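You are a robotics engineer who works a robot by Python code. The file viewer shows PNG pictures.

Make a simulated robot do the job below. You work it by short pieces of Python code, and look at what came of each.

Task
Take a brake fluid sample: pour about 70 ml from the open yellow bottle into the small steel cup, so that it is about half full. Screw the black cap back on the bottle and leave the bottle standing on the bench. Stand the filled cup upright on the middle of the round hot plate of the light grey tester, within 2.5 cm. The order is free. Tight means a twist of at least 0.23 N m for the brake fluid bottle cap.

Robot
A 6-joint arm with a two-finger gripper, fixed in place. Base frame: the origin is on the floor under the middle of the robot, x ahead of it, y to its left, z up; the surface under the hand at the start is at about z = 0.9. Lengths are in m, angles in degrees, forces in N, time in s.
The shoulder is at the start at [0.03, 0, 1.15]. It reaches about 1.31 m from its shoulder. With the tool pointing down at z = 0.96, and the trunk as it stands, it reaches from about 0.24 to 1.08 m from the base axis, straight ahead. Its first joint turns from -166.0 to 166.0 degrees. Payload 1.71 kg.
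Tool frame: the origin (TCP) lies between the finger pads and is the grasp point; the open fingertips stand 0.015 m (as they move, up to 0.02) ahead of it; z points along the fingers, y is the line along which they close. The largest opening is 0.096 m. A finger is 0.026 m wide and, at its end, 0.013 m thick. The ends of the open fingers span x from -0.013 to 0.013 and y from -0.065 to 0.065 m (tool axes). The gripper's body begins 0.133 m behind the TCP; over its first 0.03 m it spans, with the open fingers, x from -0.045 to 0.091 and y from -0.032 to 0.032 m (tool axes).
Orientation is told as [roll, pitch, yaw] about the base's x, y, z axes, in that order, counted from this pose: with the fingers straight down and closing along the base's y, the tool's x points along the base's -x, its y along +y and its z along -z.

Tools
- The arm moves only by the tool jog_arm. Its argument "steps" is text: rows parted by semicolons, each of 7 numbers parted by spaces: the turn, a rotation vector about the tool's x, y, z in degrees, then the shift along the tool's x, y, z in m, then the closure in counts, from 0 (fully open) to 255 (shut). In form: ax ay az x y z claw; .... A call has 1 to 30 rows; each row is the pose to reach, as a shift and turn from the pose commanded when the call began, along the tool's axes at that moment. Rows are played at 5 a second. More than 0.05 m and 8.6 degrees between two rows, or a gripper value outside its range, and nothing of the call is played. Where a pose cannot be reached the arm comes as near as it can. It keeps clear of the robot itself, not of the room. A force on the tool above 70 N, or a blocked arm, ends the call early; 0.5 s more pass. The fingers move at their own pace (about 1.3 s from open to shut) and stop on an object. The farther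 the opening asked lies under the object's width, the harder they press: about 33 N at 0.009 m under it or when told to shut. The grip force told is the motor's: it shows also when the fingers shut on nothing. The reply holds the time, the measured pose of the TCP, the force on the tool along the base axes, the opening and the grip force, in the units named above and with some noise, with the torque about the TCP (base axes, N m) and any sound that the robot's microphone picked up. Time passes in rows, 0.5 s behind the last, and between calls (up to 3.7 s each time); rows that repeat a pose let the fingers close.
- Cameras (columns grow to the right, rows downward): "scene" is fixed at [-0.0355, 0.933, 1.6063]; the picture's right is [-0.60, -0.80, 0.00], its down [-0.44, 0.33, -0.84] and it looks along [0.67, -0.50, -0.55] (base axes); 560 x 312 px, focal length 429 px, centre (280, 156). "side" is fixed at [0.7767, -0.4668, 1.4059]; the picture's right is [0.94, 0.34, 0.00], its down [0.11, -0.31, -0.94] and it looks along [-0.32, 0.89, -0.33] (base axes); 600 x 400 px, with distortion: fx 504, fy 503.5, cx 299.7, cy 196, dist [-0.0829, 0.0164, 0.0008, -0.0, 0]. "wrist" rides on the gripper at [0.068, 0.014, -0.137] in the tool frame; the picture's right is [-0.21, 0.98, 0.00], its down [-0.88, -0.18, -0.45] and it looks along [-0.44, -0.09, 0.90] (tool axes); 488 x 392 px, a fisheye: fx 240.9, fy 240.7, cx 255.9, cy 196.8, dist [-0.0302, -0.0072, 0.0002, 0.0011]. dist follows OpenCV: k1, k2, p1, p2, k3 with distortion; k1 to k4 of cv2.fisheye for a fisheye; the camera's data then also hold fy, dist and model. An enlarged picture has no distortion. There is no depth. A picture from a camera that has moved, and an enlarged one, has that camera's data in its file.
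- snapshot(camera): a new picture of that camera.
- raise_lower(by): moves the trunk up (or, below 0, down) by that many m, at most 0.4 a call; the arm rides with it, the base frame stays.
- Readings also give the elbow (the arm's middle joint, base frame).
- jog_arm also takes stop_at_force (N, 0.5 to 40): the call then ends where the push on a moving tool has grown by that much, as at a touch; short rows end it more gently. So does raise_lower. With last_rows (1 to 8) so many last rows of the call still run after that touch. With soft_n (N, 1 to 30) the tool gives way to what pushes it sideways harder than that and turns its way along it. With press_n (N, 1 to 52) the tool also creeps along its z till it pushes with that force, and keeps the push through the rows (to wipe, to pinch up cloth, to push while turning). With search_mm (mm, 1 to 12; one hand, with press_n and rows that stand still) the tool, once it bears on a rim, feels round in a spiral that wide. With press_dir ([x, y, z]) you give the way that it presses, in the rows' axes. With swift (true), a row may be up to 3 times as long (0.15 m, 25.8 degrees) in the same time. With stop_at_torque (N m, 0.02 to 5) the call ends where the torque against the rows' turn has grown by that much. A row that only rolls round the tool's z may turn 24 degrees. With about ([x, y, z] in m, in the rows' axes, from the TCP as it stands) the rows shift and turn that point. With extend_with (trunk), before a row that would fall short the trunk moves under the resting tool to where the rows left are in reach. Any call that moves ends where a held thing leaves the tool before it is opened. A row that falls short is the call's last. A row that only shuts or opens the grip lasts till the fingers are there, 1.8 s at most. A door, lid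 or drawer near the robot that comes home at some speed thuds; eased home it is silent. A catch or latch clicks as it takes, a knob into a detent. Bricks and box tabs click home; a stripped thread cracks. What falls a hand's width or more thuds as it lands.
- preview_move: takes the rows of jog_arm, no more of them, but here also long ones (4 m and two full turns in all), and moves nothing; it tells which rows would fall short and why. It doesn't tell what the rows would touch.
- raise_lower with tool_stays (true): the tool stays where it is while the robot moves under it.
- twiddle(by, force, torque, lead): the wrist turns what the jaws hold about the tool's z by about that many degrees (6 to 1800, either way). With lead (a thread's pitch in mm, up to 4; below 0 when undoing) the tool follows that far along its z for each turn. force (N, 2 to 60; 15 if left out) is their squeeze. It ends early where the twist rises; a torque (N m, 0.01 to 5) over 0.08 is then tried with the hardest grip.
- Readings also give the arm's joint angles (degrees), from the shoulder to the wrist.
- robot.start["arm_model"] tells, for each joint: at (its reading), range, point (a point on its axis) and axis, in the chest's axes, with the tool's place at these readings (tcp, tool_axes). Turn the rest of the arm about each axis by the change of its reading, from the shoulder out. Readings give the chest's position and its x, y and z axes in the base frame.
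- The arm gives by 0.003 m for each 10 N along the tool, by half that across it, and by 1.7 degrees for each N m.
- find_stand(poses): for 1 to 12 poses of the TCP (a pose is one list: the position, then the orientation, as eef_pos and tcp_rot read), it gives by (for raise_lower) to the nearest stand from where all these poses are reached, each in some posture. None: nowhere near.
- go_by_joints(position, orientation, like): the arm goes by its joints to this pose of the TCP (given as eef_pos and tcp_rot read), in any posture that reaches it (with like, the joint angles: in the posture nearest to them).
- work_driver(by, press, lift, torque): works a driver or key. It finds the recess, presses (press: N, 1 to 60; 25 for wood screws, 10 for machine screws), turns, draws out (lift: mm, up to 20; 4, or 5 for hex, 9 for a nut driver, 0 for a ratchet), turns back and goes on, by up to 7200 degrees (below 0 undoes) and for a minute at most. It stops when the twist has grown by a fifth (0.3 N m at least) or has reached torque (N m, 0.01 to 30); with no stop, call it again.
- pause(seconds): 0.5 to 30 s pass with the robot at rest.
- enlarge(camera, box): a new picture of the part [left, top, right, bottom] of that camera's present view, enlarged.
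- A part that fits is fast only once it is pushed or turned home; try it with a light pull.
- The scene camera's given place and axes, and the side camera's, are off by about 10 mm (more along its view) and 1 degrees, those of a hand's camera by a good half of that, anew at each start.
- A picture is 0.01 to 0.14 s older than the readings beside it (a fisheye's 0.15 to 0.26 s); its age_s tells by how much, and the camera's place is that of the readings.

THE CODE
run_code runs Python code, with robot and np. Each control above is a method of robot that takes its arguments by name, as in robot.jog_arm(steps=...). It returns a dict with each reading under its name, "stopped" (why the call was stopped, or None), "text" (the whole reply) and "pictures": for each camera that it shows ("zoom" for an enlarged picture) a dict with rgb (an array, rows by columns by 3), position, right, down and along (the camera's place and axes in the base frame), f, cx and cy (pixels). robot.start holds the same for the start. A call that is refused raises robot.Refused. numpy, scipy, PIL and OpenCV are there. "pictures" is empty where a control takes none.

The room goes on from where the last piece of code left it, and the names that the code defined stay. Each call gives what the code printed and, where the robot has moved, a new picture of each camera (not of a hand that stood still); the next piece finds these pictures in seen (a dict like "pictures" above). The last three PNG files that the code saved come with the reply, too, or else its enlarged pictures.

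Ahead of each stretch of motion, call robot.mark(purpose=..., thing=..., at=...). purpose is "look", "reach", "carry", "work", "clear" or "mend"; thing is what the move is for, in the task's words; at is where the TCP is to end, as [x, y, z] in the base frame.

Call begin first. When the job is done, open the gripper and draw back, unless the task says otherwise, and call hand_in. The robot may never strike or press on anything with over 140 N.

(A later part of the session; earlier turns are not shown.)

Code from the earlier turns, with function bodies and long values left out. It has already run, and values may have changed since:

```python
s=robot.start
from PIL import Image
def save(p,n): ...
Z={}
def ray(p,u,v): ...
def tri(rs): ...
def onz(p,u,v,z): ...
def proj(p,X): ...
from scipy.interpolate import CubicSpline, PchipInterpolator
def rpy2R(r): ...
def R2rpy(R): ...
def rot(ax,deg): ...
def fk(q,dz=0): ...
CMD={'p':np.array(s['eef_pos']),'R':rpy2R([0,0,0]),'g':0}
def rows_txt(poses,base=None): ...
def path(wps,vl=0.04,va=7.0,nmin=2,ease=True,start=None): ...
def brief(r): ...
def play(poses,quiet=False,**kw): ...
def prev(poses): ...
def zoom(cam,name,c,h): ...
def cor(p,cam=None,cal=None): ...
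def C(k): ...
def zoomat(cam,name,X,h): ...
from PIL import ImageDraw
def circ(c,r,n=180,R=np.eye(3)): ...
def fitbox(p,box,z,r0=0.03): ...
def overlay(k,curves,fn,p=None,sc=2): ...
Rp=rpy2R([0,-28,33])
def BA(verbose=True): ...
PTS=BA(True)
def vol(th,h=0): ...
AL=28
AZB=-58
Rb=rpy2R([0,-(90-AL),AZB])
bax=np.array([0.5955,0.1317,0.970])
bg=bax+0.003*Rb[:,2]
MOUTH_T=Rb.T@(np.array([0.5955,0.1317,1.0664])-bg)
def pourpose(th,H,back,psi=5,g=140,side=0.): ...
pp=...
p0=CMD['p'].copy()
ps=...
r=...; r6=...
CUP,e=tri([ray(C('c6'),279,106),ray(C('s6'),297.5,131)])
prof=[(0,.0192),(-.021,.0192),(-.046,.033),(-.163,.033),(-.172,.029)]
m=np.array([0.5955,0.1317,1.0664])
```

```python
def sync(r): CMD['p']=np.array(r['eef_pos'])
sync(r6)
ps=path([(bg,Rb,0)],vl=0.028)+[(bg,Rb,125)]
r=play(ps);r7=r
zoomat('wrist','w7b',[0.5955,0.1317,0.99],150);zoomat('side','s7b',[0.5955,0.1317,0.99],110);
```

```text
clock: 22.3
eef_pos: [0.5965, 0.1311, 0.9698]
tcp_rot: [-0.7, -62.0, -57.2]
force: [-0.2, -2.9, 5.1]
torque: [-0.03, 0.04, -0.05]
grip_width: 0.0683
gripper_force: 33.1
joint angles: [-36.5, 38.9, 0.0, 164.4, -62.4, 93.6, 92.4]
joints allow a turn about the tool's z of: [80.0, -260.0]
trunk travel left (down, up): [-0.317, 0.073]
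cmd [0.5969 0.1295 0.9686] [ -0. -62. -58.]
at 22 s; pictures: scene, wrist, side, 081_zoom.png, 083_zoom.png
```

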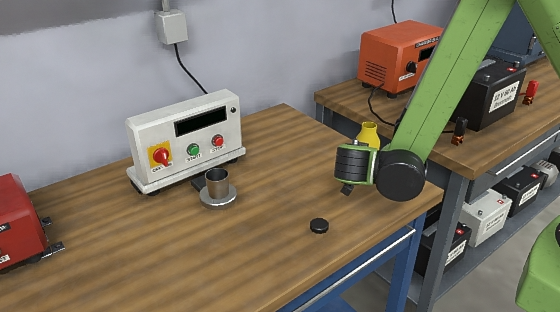

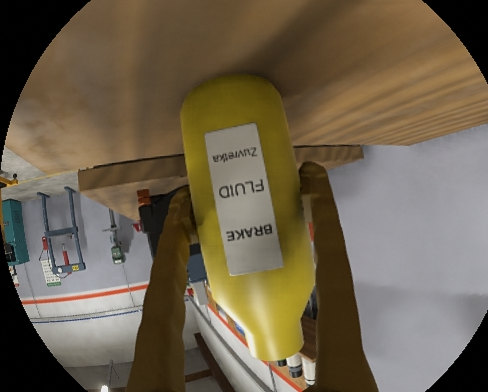

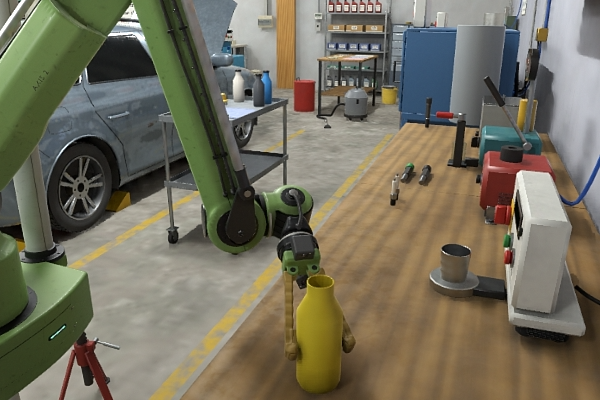

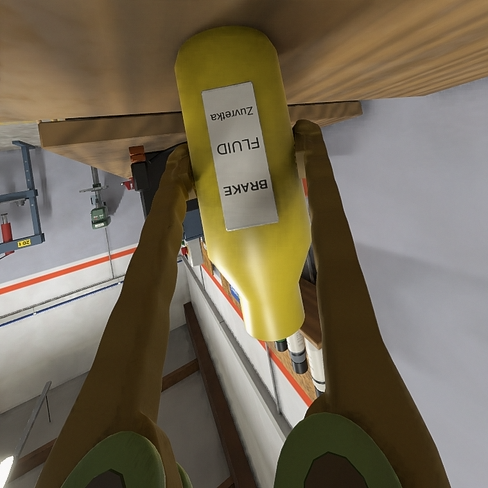

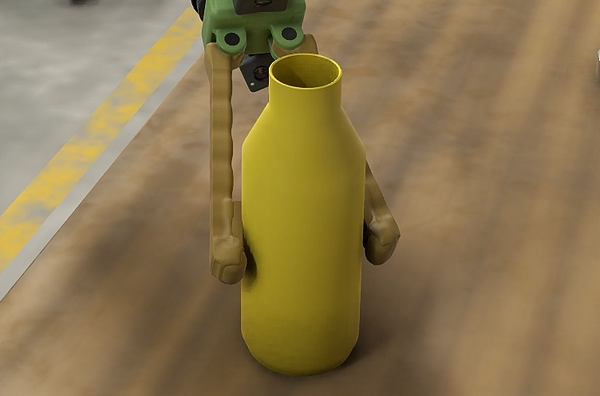

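```python
x,_=fitbox(C('s7b'),[268.5,53,342.5,89.5],1.0664);print(x)
MOUTH_T=rpy2R(r7['tcp_rot']).T@(np.array([x[0],x[1],1.0664])-r7['eef_pos']);print(MOUTH_T)
G=125
pe=pourpose(50,.066,.032,g=G)
mid=rot([np.cos(np.radians(-22)),np.sin(np.radians(-22)),0],-12)@rpy2R([0,-62,-22])
ps=path([(bg+[0.004,0.006,0.04],rpy2R([0,-62,-56]),G),([0.715,0.27,1.03],mid,G),pe],vl=0.028,va=6)
print(len(ps))
UP_T=Rb.T@[0,0,1.]
def lowest(p_,R_):
    u=R_@UP_T;mm=p_+R_@MOUTH_T
    return min((mm+u*dz)[2]-r_*np.sqrt(max(0,1-u[2]**2)) for dz,r_ in prof)
print([round(lowest(a,b),3) for a,b,_ in ps]);print([round(np.degrees(np.arccos(min(1,(b@UP_T)[2])))) for a,b,_ in ps])
t=robot.preview_move(steps=rows_txt(ps+[pourpose(th,.018,.012,g=G) for th in (70,80,90)]))['text'];print(t)
if t.startswith('every row'):
    robot.mark(purpose='carry',thing='yellow bottle',at=pe[0].tolist())
    r=play(ps);r8=r
    mm=np.array(r['eef_pos'])+rpy2R(r['tcp_rot'])@MOUTH_T;print(mm)
    zoomat('scene','c8',(mm+CUP)/2,60);zoomat('side','s8',mm-[0,0.03,0.04],100);zoom('wrist','w8',(290,320),70)
```

```text
[0.5968 0.1322 0.0193]
[-0.085   0.0003 -0.046 ]
18
[np.float64(0.907), np.float64(0.929), np.float64(0.941), np.float64(0.945), np.float64(0.947), np.float64(0.949), np.float64(0.95), np.float64(0.95), np.float64(0.95), np.float64(0.948), np.float64(0.946), np.float64(0.942), np.float64(0.939), np.float64(0.935), np.float64(0.931), np.float64(0.927), np.float64(0.925), np.float64(0.923)]
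[0, 0, 1, 2, 4, 5, 7, 10, 12, 16, 20, 25, 29, 34, 39, 44, 48, 50]
every row is in reach
clock: 26.2
eef_pos: [0.7816, 0.3851, 0.9942]
tcp_rot: [-68.5, -34.9, 60.3]
force: [-0.4, 0.3, -3.4]
torque: [0.07, -0.01, 0.02]
grip_width: 0.068
gripper_force: 33.3
joint angles: [-42.0, 47.3, 0.0, 152.5, -70.6, 60.4, 27.2]
joints allow a turn about the tool's z of: [140.0, -190.0]
trunk travel left (down, up): [-0.317, 0.073]
cmd [0.78   0.3835 0.9942] [-68.4989 -34.5794  60.2356]
[0.7741 0.4586 1.0564]
at 26 s; pictures: scene, wrist, side, 088_zoom.png, 090_zoom.png, 091_zoom.png
```

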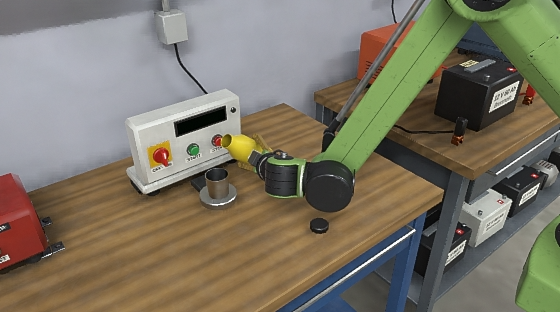

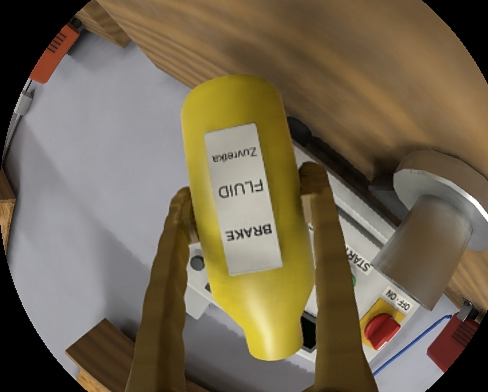

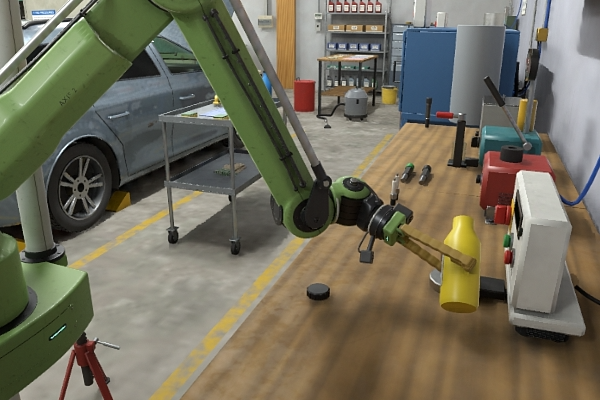

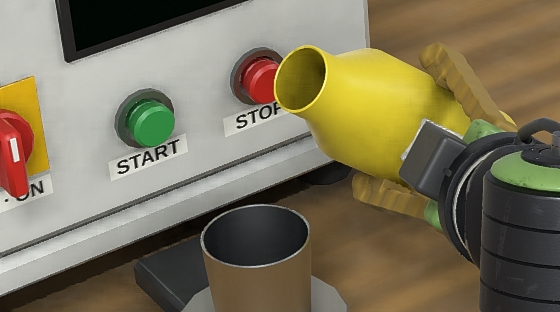

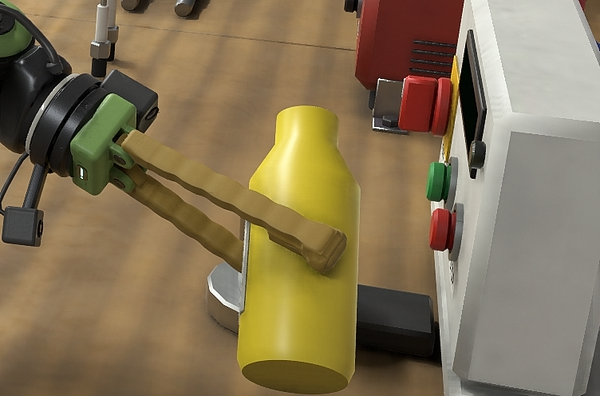

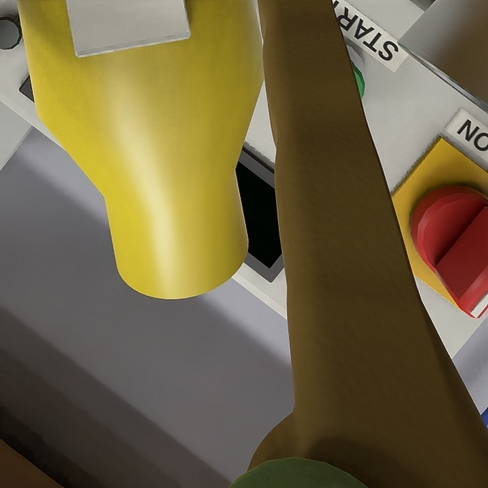

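```python
def bcurves(r):
    R_=rpy2R(r['tcp_rot']);mm=np.array(r['eef_pos'])+R_@MOUTH_T;B=R_@Rb.T
    return [circ(mm+B[:,2]*dz,r_,50,B) for dz,r_ in prof]+[circ(CUP,.03,60)]
def state(r):
    R_=rpy2R(r['tcp_rot']);u=R_@UP_T;mm=np.array(r['eef_pos'])+R_@MOUTH_T
    dn=np.array([0,0,-1.])+u*u[2];dn/=np.linalg.norm(dn)
    print('tilt %.1f'%np.degrees(np.arccos(u[2])),'lip-cup',mm+.0192*dn-CUP)
state(r8)
for k in ['c8','s8','w8']: overlay(k,bcurves(r8),k+'.png')
```

```text
tilt 49.7 lip-cup [ 0.0041 -0.0305  0.0664]
at 26 s; pictures: c8.png, s8.png, w8.png
```

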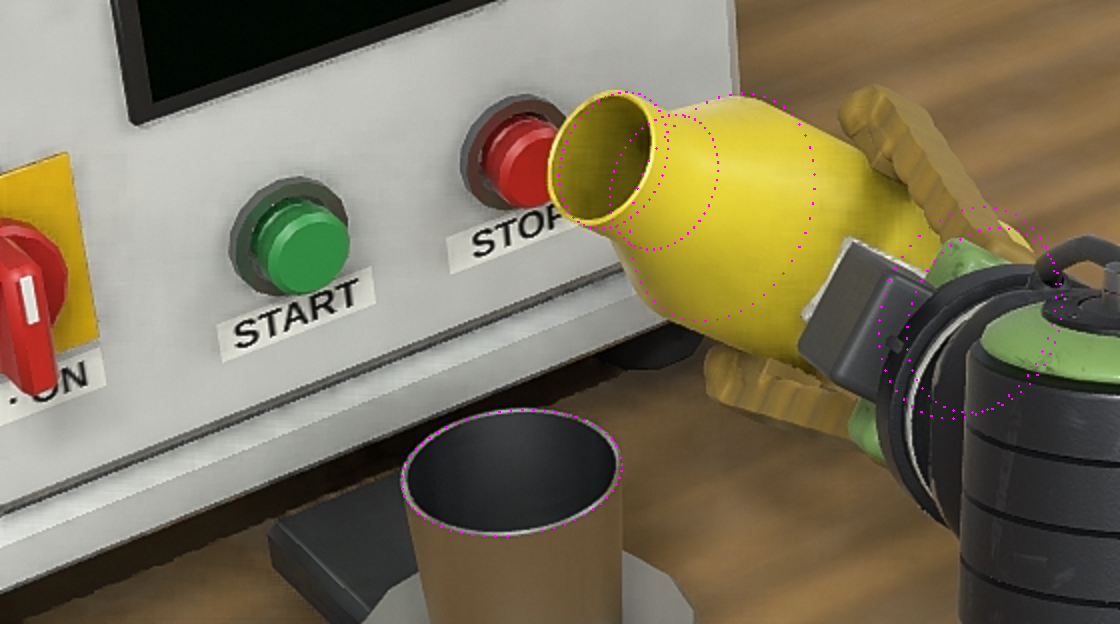

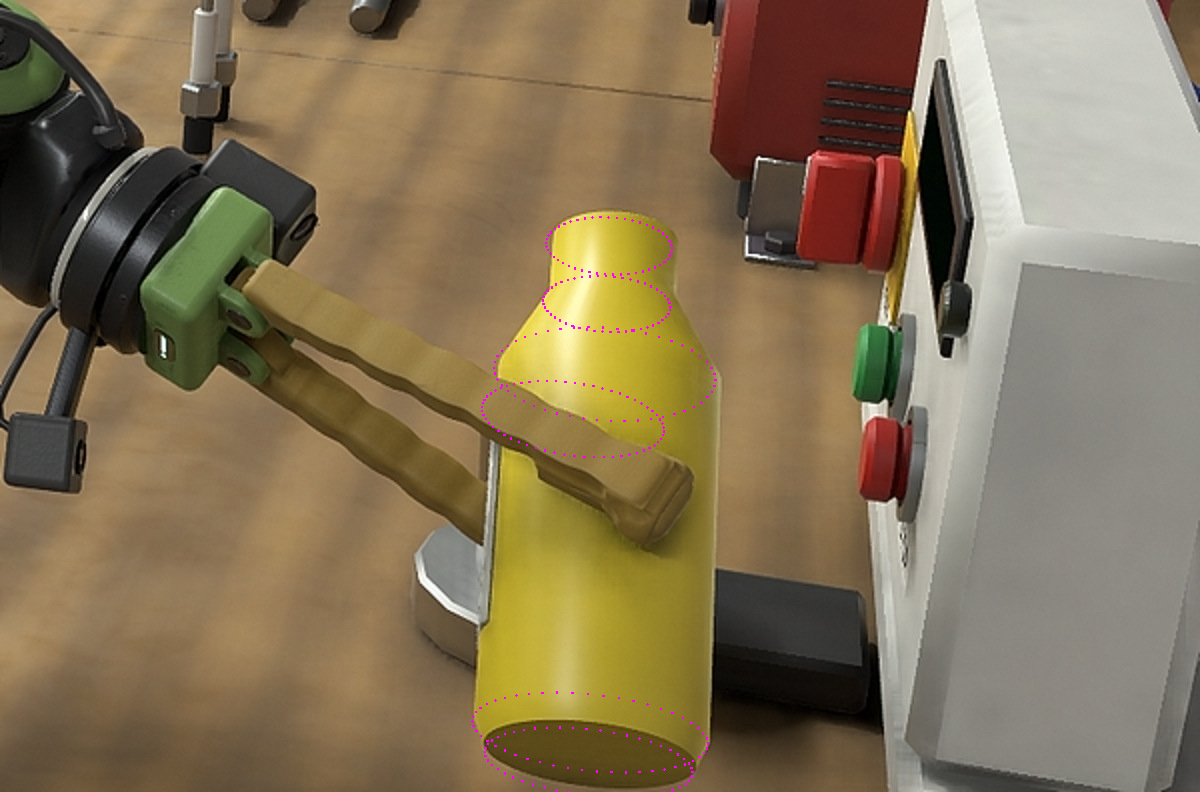

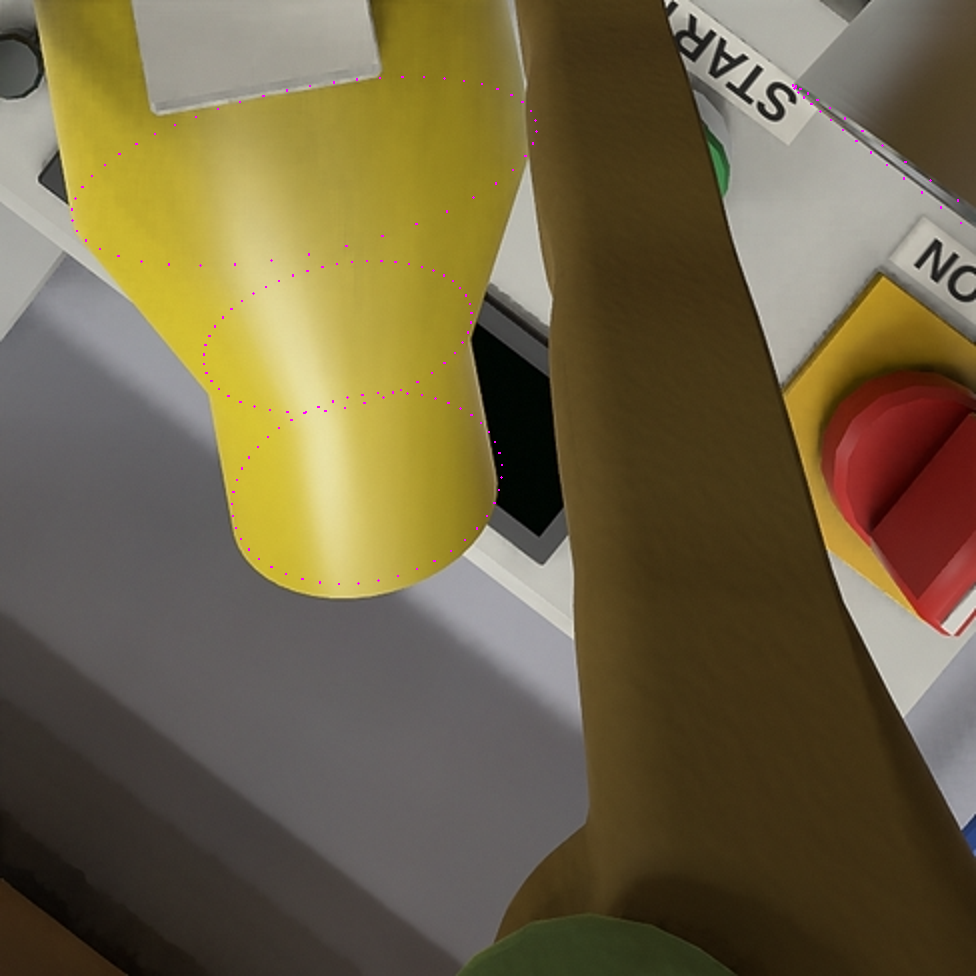

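```python
MOUTH_T=MOUTH_T+0.002*UP_T
sync(r8)
Hf=PchipInterpolator([50,60,66,72,78,95],[.066,.038,.027,.020,.016,.015]);Bf=PchipInterpolator([50,60,66,95],[.029,.014,.011,.011])
def PP(th): return pourpose(th,float(Hf(th)),float(Bf(th)),g=G,side=-0.001)
robot.mark(purpose='work',thing='pour from the yellow bottle into the small steel cup',at=PP(81)[0].tolist())
ps=[PP(t) for t in [52,55,58,61,63.5,65.5,67]]
print([round(lowest(a,b),3) for a,b,_ in ps])
r=play(ps);state(r)
rw0=robot.pause(seconds=2);brief(rw0)
def look(n):
    zoomat('scene','c'+n,CUP+[0,0,0.008],47);zoom('wrist','w'+n,(330,325),62)
look('9')
```

```text
[np.float64(0.921), np.float64(0.919), np.float64(0.918), np.float64(0.919), np.float64(0.921), np.float64(0.923), np.float64(0.925)]
clock: 28.1
eef_pos: [0.7778, 0.3923, 0.9798]
tcp_rot: [-78.7, -20.0, 64.9]
force: [0.0, 0.7, -3.5]
torque: [0.04, -0.01, 0.02]
grip_width: 0.068
gripper_force: 32.9
joint angles: [-43.9, 52.7, 0.0, 154.6, -79.2, 65.4, 16.2]
joints allow a turn about the tool's z of: [150.0, -180.0]
trunk travel left (down, up): [-0.317, 0.073]
cmd [0.7782 0.3926 0.9803] [-78.7298 -20.1815  64.9881]
tilt 67.1 lip-cup [-0.0002 -0.0112  0.0248]
clock: 30.1
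eef_pos: [0.7777, 0.3925, 0.9797]
tcp_rot: [-78.7, -20.0, 64.9]
force: [-0.6, -0.7, -3.6]
mean force: [-0.07, 0.01, -3.04]
torque: [0.04, -0.01, 0.03]
grip_width: 0.068
gripper_force: 32.9
joint angles: [-43.9, 52.7, 0.0, 154.6, -79.2, 65.4, 16.2]
trunk travel left (down, up): [-0.317, 0.073]
at 30 s; pictures: scene, wrist, side, 096_zoom.png, 097_zoom.png
```

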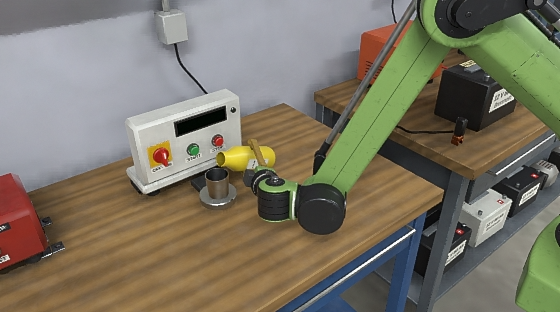

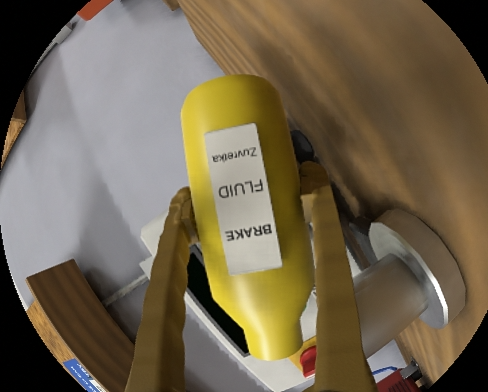

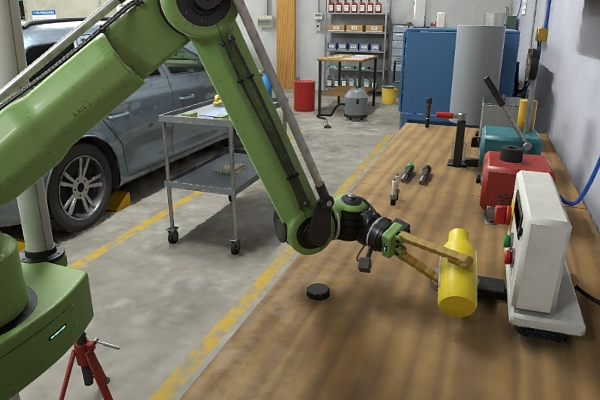

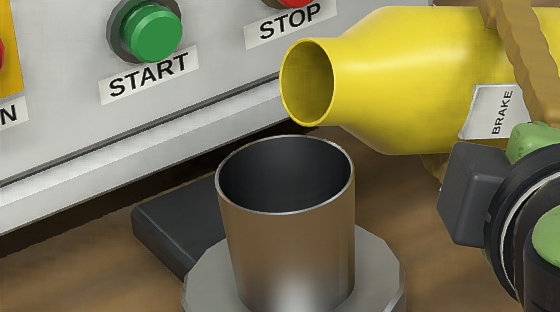

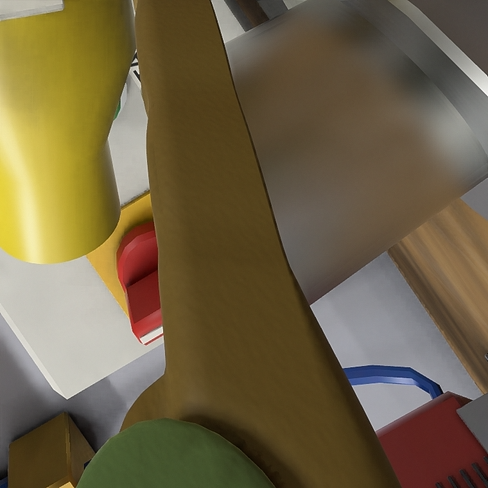

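```python
TH=67
def tilt_to(t1,step=0.8):
    global TH
    n=max(2,int(np.ceil(abs(t1-TH)/step)))
    r=play([PP(t) for t in np.linspace(TH,t1,n+1)[1:]],quiet=True);TH=t1
    print(r['clock'],r['stopped'],r['force'],r['torque']);state(r);return r
r=tilt_to(73)
look('10')
rw=robot.pause(seconds=2);print(rw['clock'],rw['mean force'],rw['torque'])
zoomat('scene','c10b',CUP+[0,0,0.008],47);
```

```text
32.0 None [-0.9, 0.8, -2.9] [0.02, 0.02, 0.01]
tilt 73.1 lip-cup [ 0.0006 -0.0101  0.0182]
34.7 [0.1, -0.01, -3.0] [0.04, -0.01, 0.02]
at 35 s; pictures: scene, wrist, side, 101_zoom.png, 102_zoom.png, 105_zoom.png
```

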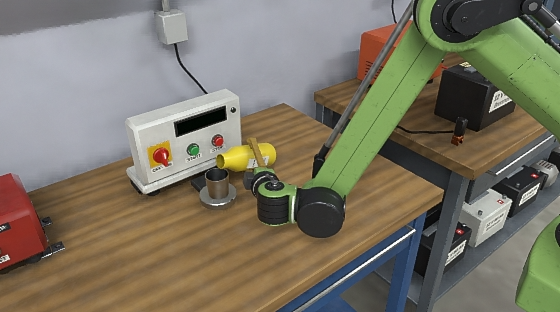

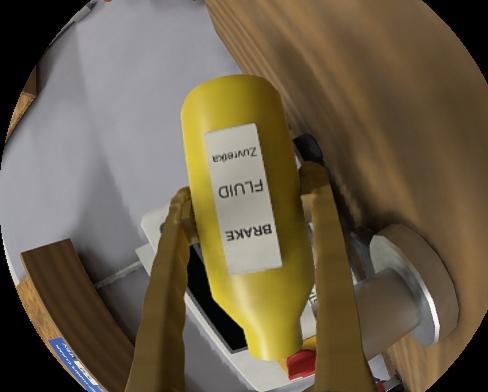

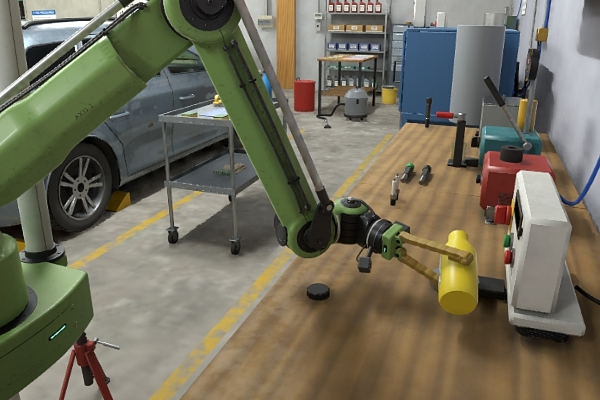

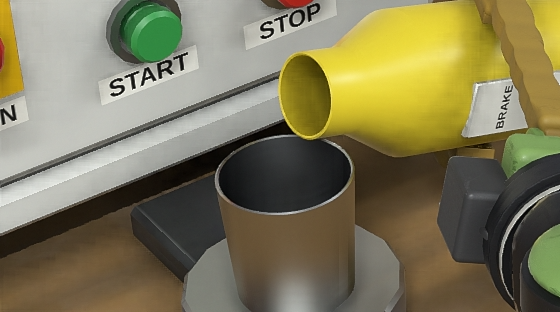

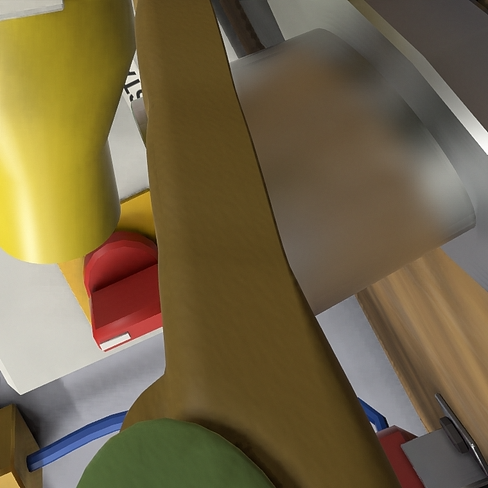

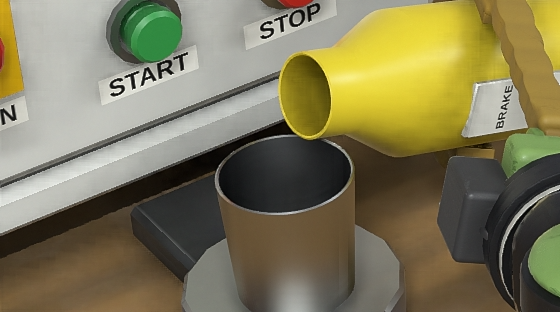

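```python
r=tilt_to(78.5,0.7)
look('11')
rw=robot.pause(seconds=2);print(rw['clock'],rw['mean force'],rw['torque'])
zoomat('scene','c11b',CUP+[0,0,0.008],47);
```

```text
36.8 None [0.2, 0.9, -3.3] [0.03, 0.0, 0.01]
tilt 78.5 lip-cup [ 0.001  -0.0113  0.0167]
39.7 [-0.23, 0.03, -3.32] [0.0, -0.02, 0.02]
at 40 s; pictures: scene, wrist, side, 109_zoom.png, 110_zoom.png, 113_zoom.png
```

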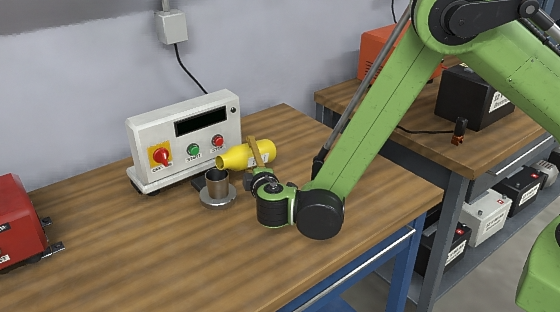

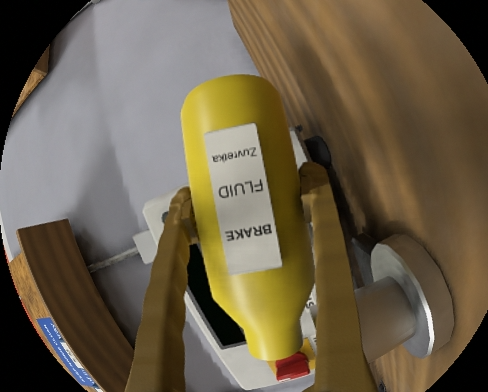

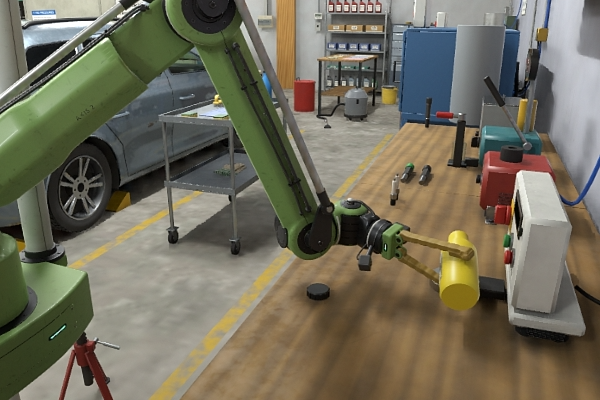

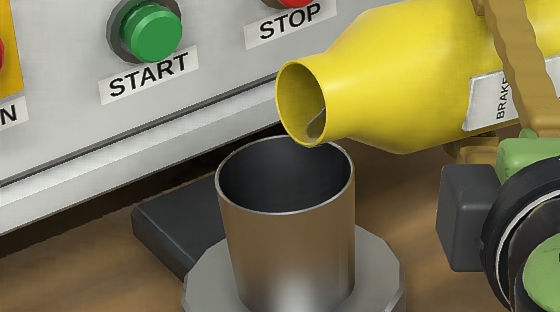

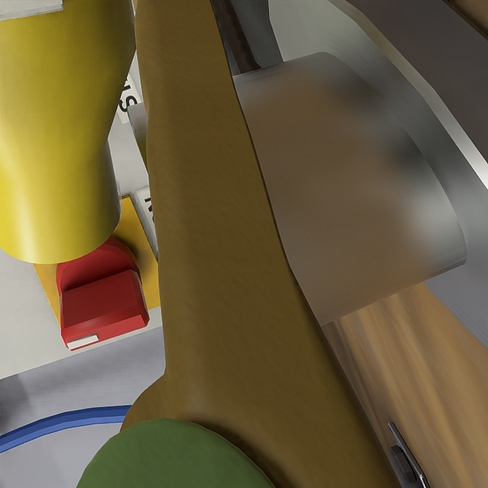

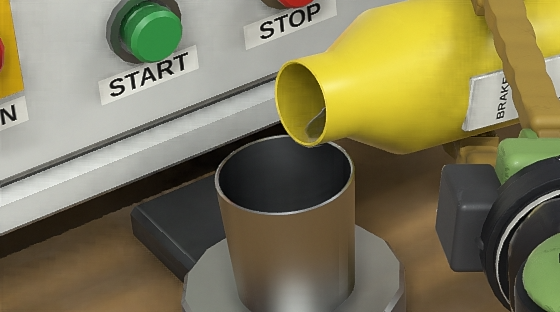

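```python
r=tilt_to(82,0.45)
look('12')
rw=robot.pause(seconds=2);print(rw['clock'],rw['mean force'],rw['torque'])
zoomat('scene','c12b',CUP+[0,0,0.008],47);
```

```text
41.7 None [0.0, -0.5, -3.4] [0.03, -0.03, 0.01]
tilt 82.3 lip-cup [-0.0011 -0.0121  0.0148]
45.7 [0.24, 0.01, -2.94] [0.02, 0.0, 0.02]
at 47 s; pictures: scene, wrist, side, 117_zoom.png, 118_zoom.png, 121_zoom.png
```

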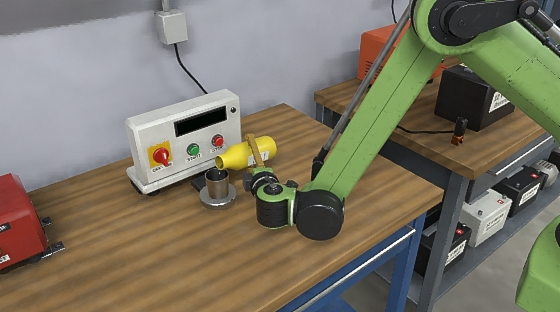

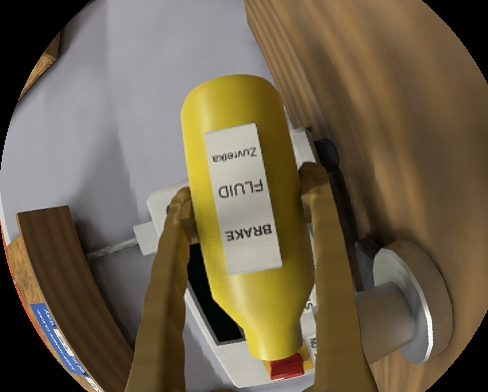

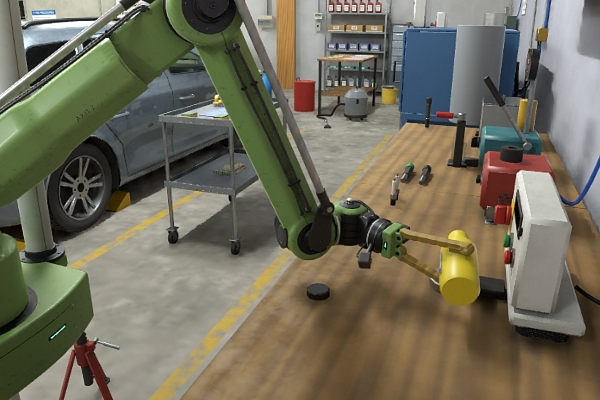

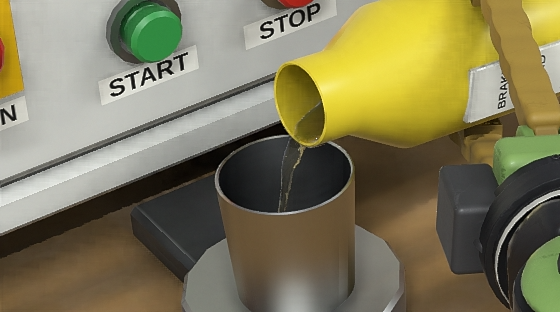

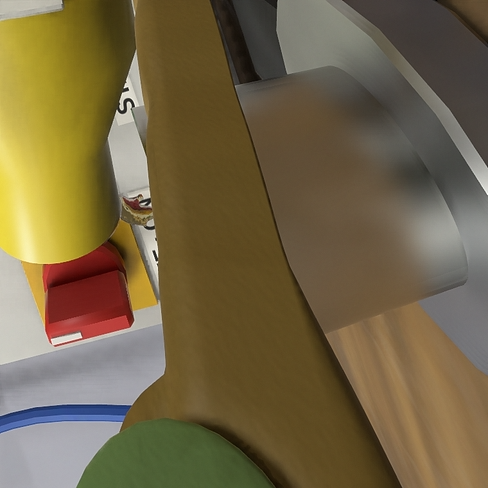

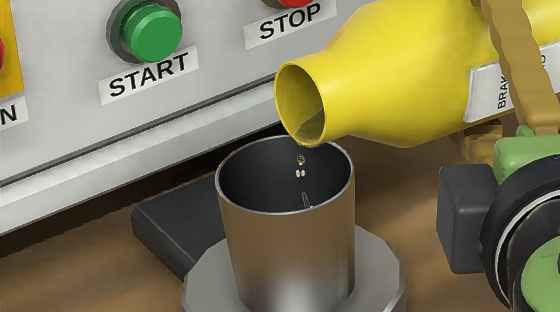

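```python
def cupvol(d):
    r_t=0.0288;r_b=0.0248;Hh=0.0585;h=Hh-d;r_=r_b+(r_t-r_b)*h/Hh
    return np.pi*h*(r_b**2+r_b*r_+r_**2)/3*1e6
print([(d,round(cupvol(d))) for d in [0,.02,.025,.03,.035,.04]])
def enh(k,ref='c10b',fn='enh.png'):
    a=Z[k]['rgb'][120:230,205:365].astype(float);b=Z[ref]['rgb'][120:230,205:365].astype(float)
    A=np.clip(a*2.8,0,255);D=np.clip(128+(a-b)*8,0,255)
    im=Image.fromarray(np.hstack([A,D]).astype(np.uint8)).resize((1280,440),Image.BICUBIC);d=ImageDraw.Draw(im)
    for dep in [.02,.025,.03,.035]:
        r_=0.0288-0.004*dep/0.0585
        a_=np.radians([-28+18,-28+35]);P=CUP+np.stack([r_*np.cos(a_),r_*np.sin(a_),-dep+0*a_],1)
        for u,v in (proj(C(k),P)+.5-[205,120])*4:
            for off in (0,640): d.ellipse([u+off-1.5,v-1.5,u+off+1.5,v+1.5],fill=(255,0,255) if dep!=.025 else (0,255,0))
    im.save(fn)
zoomat('scene','c12c',CUP+[0,0,0.008],47);enh('c12c')
```

```text
[(0, 132), (0.02, 83), (0.025, 71), (0.03, 60), (0.035, 48), (0.04, 38)]
at 52 s; pictures: enh.png
```

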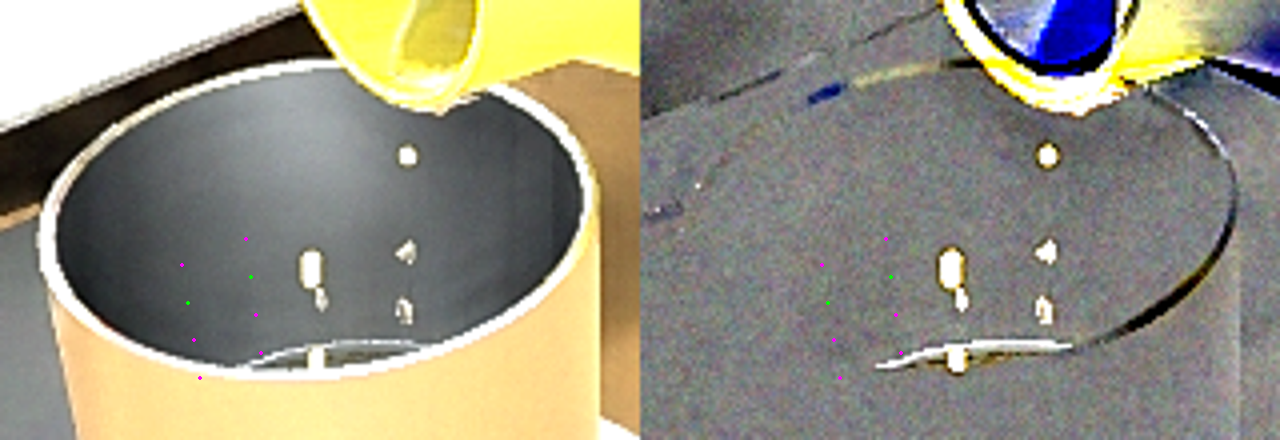

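```python
from scipy.ndimage import map_coordinates
def level(k,ref='c10b'):
    D=(Z[k]['rgb'].astype(float)-Z[ref]['rgb'].astype(float)).mean(2)
    ds=np.arange(.016,.0385,.00025);a_=np.radians(np.linspace(-28-18,-28+22,30));sc=[];p=C(k)
    for dep in ds:
        r_=0.0288-0.004*dep/0.0585
        uv=proj(p,CUP+np.stack([r_*np.cos(a_),r_*np.sin(a_),-dep+0*a_],1))
        sc.append(np.median(map_coordinates(D,[uv[:,1],uv[:,0]],order=1)))
    sc=np.array(sc);i=sc.argmax();return ds[i],sc[i]-np.median(sc),cupvol(ds[i])
print(level('c12c'),level('c12b'),level('c11b'))
uvc=proj(cor(s['pictures']['scene'],'scene'),CUP+[0,0,0.008])[0]
zoom('scene','c13',uvc,47);l0=level('c13');print(l0,Z['c13']['cx'],Z['c10b']['cx'],Z['c13']['cy'],Z['c10b']['cy'])
r=tilt_to(83.8,0.45)
for i in range(7):
    zoom('scene','c14',uvc,47);l=level('c14');print(l)
    if l[1]>6 and l[2]>=68: break
    rw=robot.pause(seconds=0.8);print(rw['clock'],rw['mean force'])
r=tilt_to(77,1.8)
zoom('scene','c15',uvc,47);print(level('c15'));enh('c14',fn='e14.png');enh('c15');save(Z['c15'],'c15.png')
```

```text
(np.float64(0.03600000000000002), np.float64(30.053209556920358), np.float64(46.22732015698474)) (np.float64(0.03825000000000002), np.float64(1.022680344470634), np.float64(41.35232754585582)) (np.float64(0.023500000000000007), np.float64(0.4001272868783732), np.float64(74.36301423281883))
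(np.float64(0.03475000000000002), np.float64(26.654757731531287), np.float64(48.96038065881589)) 656.8 656.8 64.8 64.8
57.8 None [-0.4, -0.2, -3.4] [0.02, -0.01, 0.01]
tilt 83.6 lip-cup [-0.0011 -0.0114  0.0147]
(np.float64(0.033500000000000016), np.float64(30.842903924831766), np.float64(51.71117903019165))
59.5 [0.2, 0.11, -2.49]
(np.float64(0.030250000000000013), np.float64(31.91105912689986), np.float64(58.94667974393265))
61.2 [0.04, 0.03, -2.74]
(np.float64(0.02850000000000001), np.float64(23.356538197905557), np.float64(62.89289869914324))
62.9 [-0.12, 0.16, -2.51]
(np.float64(0.02650000000000001), np.float64(16.87043493299137), np.float64(67.44613177899652))
64.7 [0.25, -0.17, -2.43]
(np.float64(0.02675000000000001), np.float64(41.49153202022307), np.float64(66.8744461477825))
66.4 [-0.16, -0.09, -2.56]
(np.float64(0.02600000000000001), np.float64(29.499987491994556), np.float64(68.59167748528999))
68.4 None [-0.5, 0.0, -2.3] [0.05, -0.01, 0.01]
tilt 77.2 lip-cup [-0.0009 -0.0105  0.0163]
(np.float64(0.02700000000000001), np.float64(7.393471737811872), np.float64(66.3034847191967))
at 69 s; pictures: scene, wrist, side, e14.png, enh.png, c15.png
```

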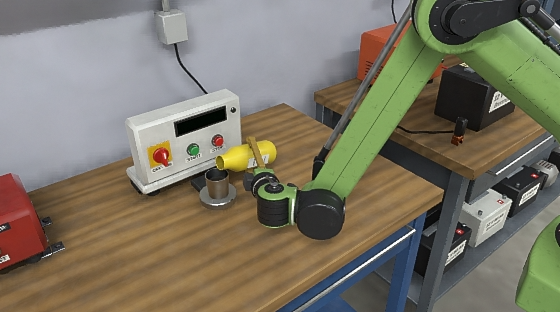

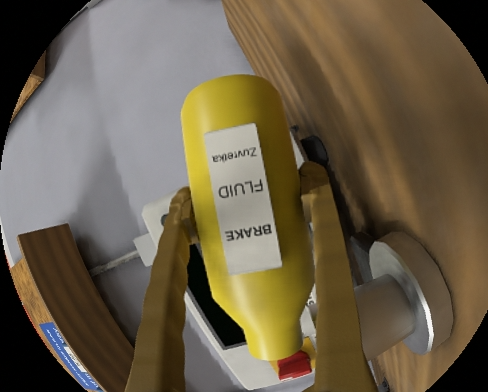

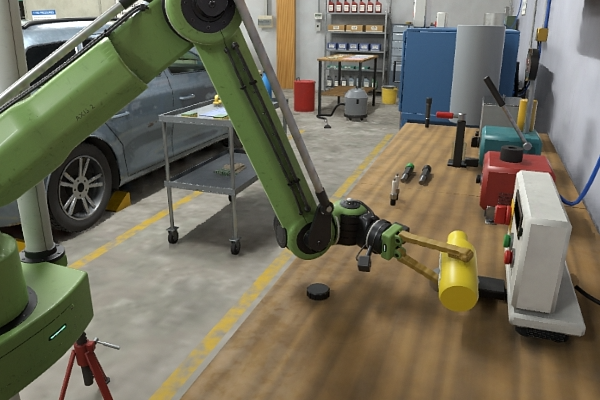

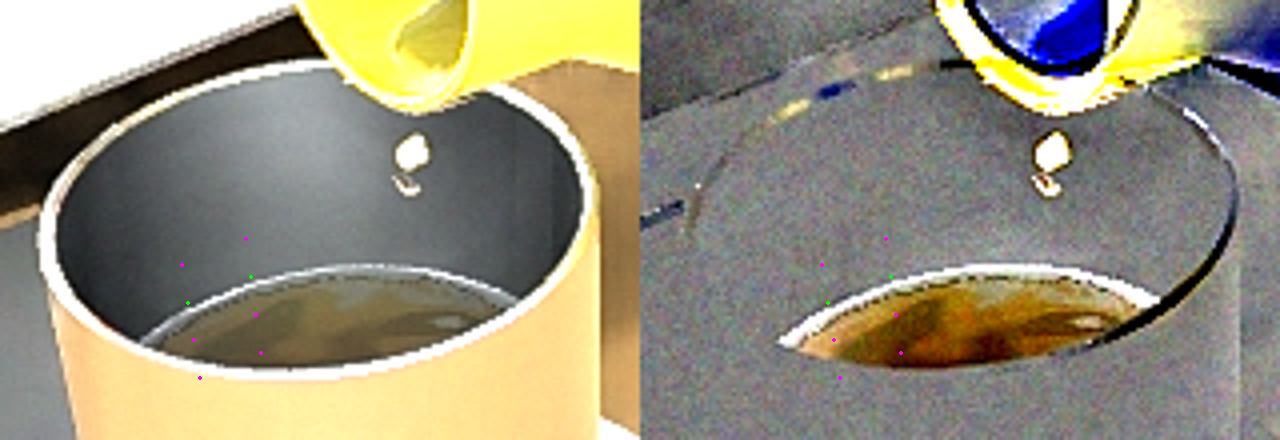

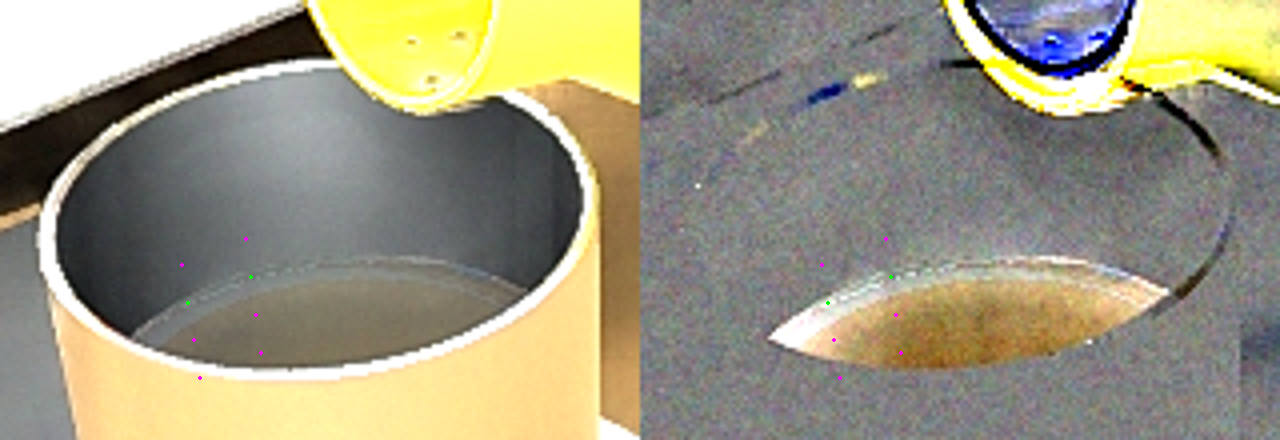

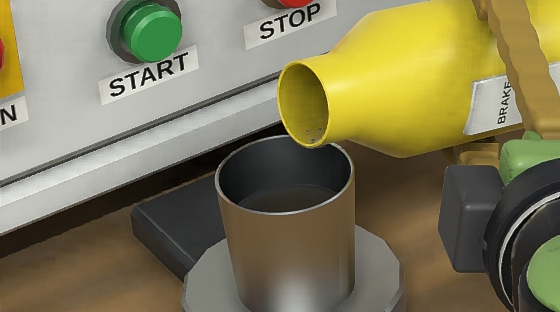

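```python
zoom('scene','c16',uvc,47)
robot.mark(purpose='carry',thing='yellow bottle',at=[0.5969,0.1295,0.970])
a=[PP(t) for t in [74.5,70,65,60,55,50]]
b=path([([0.715,0.27,1.025],mid,G),(bg+[0.008,0.010,0.036],rpy2R([0,-62,-55]),G),(bg+[0,0,0.012],Rb,G)],vl=0.028,va=6,start=a[-1])
print(len(a+b),[round(float(lowest(p_,R_)),3) for p_,R_,_ in a+b])
r=play(a+b)
if r['stopped'] is None:
    r=play([(bg+[0,0,dz],Rb,G) for dz in [.008,.005,.003,.0015,0,-.001,-.002,-.003]],stop_at_force=3.5)
r9=r
zoomat('side','s9b',[0.5955,0.1317,0.99],110);
```

```text
23 [0.936, 0.929, 0.922, 0.919, 0.919, 0.923, 0.925, 0.928, 0.931, 0.934, 0.938, 0.941, 0.944, 0.946, 0.947, 0.947, 0.946, 0.945, 0.943, 0.939, 0.933, 0.917, 0.907]
clock: 74.1
eef_pos: [0.5957, 0.1299, 0.9814]
tcp_rot: [-0.4, -62.4, -57.9]
force: [-0.4, 0.3, -3.5]
torque: [0.01, -0.01, 0.01]
grip_width: 0.068
gripper_force: 32.6
joint angles: [-36.6, 37.3, 0.0, 163.1, -62.7, 93.9, 92.7]
joints allow a turn about the tool's z of: [80.0, -260.0]
trunk travel left (down, up): [-0.317, 0.073]
cmd [0.5969 0.1295 0.9806] [ -0. -62. -58.]
clock: 75.9
eef_pos: [0.5974, 0.1286, 0.9704]
tcp_rot: [-0.4, -62.2, -57.8]
force: [0.6, 0.5, -0.5]
torque: [0.03, 0.02, 0.0]
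grip_width: 0.068
gripper_force: 32.7
joint angles: [-36.4, 38.9, 0.0, 164.5, -62.6, 93.7, 92.6]
joints allow a turn about the tool's z of: [80.0, -260.0]
trunk travel left (down, up): [-0.317, 0.073]
stopped in row 7: the force on the tool changed by as much as was asked; the commanded pose now lies on the row's line, as far along as the tool got
cmd [0.5974 0.1286 0.9704] [ -0.4 -62.2 -57.8]
at 76 s; pictures: scene, wrist, side, 141_zoom.png, 145_zoom.png
```

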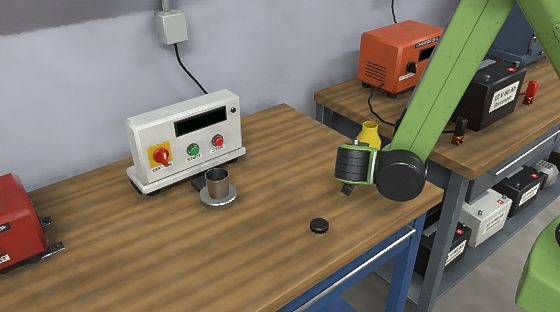

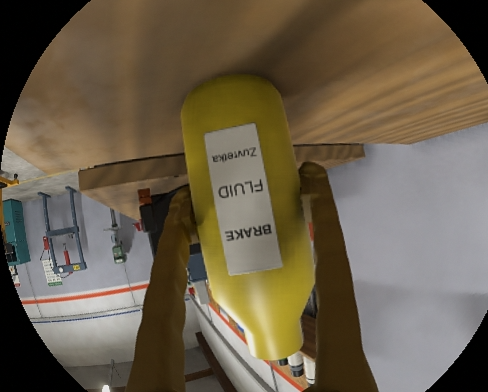

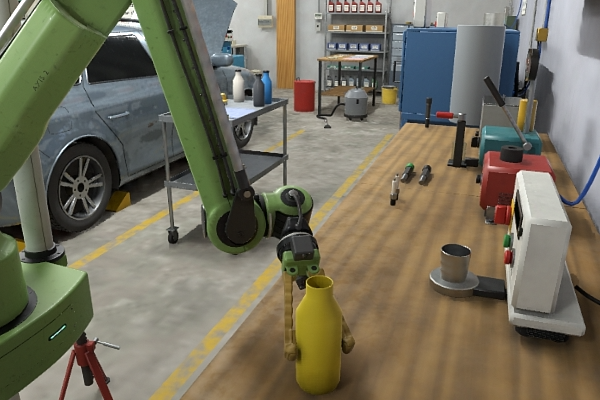

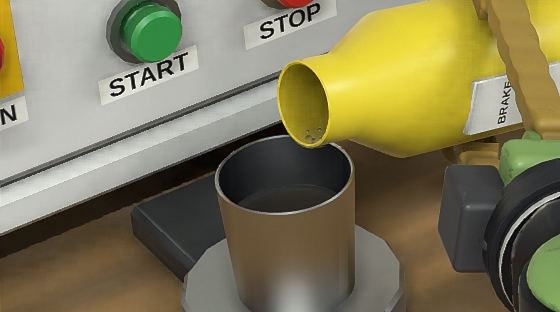

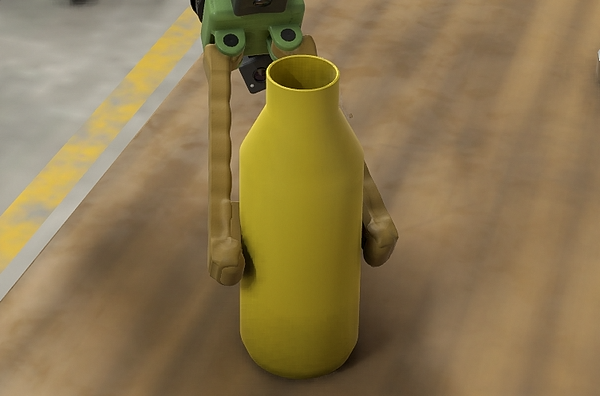

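```python
CMD.update(p=np.array(r9['eef_pos']),R=Rb)
CAP=PTS['cap'].copy();Rk=rpy2R([0,0,55])
p0=CMD['p'].copy()
ps=[(p0,Rb,0)]+path([(p0-0.07*Rb[:,2],rpy2R([0,-60,-56]),0),([0.535,0.29,1.025],rpy2R([0,-26,0]),20),([CAP[0],CAP[1],0.965],Rk,65)],start=(p0,Rb,0),vl=0.03,va=7.8)
print(len(ps),[round(float(min(np.linalg.norm((p_+R_@[0,sy*.055,.012])[:2]-[.596,.131]) for sy in(-1,1))),3) for p_,R_,_ in ps])
t=robot.preview_move(steps=rows_txt(ps))['text'];print(t)
if t.startswith('every row'):
    robot.mark(purpose='clear',thing='yellow bottle',at=ps[3][0].tolist())
    r=play(ps[:4],quiet=True);print(r['stopped'],r['grip_width'],r['force'])
    if r['stopped'] is None:
        robot.mark(purpose='reach',thing='black cap',at=[CAP[0],CAP[1],0.917])
        r=play(ps[4:]);r10=r
        zoomat('wrist','w10k',CAP,45);zoomat('scene','c10m',[.596,.131,1.05],47);zoomat('side','s10k',CAP+[0,0,0.025],60);
```

```text
22 [0.057, 0.054, 0.058, 0.071, 0.083, 0.089, 0.093, 0.095, 0.098, 0.101, 0.105, 0.111, 0.119, 0.129, 0.139, 0.15, 0.161, 0.173, 0.185, 0.197, 0.206, 0.211]
every row is in reach
None 0.0958 [0.2, -0.9, 0.0]
clock: 82.3
eef_pos: [0.5197, 0.3711, 0.9644]
tcp_rot: [0.0, 0.0, 54.8]
force: [-0.3, -0.5, 0.0]
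torque: [-0.01, -0.02, -0.03]
grip_width: 0.0705
gripper_force: 0.0
joint angles: [-38.2, 26.9, 0.0, 143.6, -0.6, 89.3, -16.6]
joints allow a turn about the tool's z of: [190.0, -150.0]
trunk travel left (down, up): [-0.317, 0.073]
cmd [0.5203 0.3709 0.965 ] [ 0.  0. 55.]
at 82 s; pictures: scene, wrist, side, 151_zoom.png, 153_zoom.png, 155_zoom.png
```

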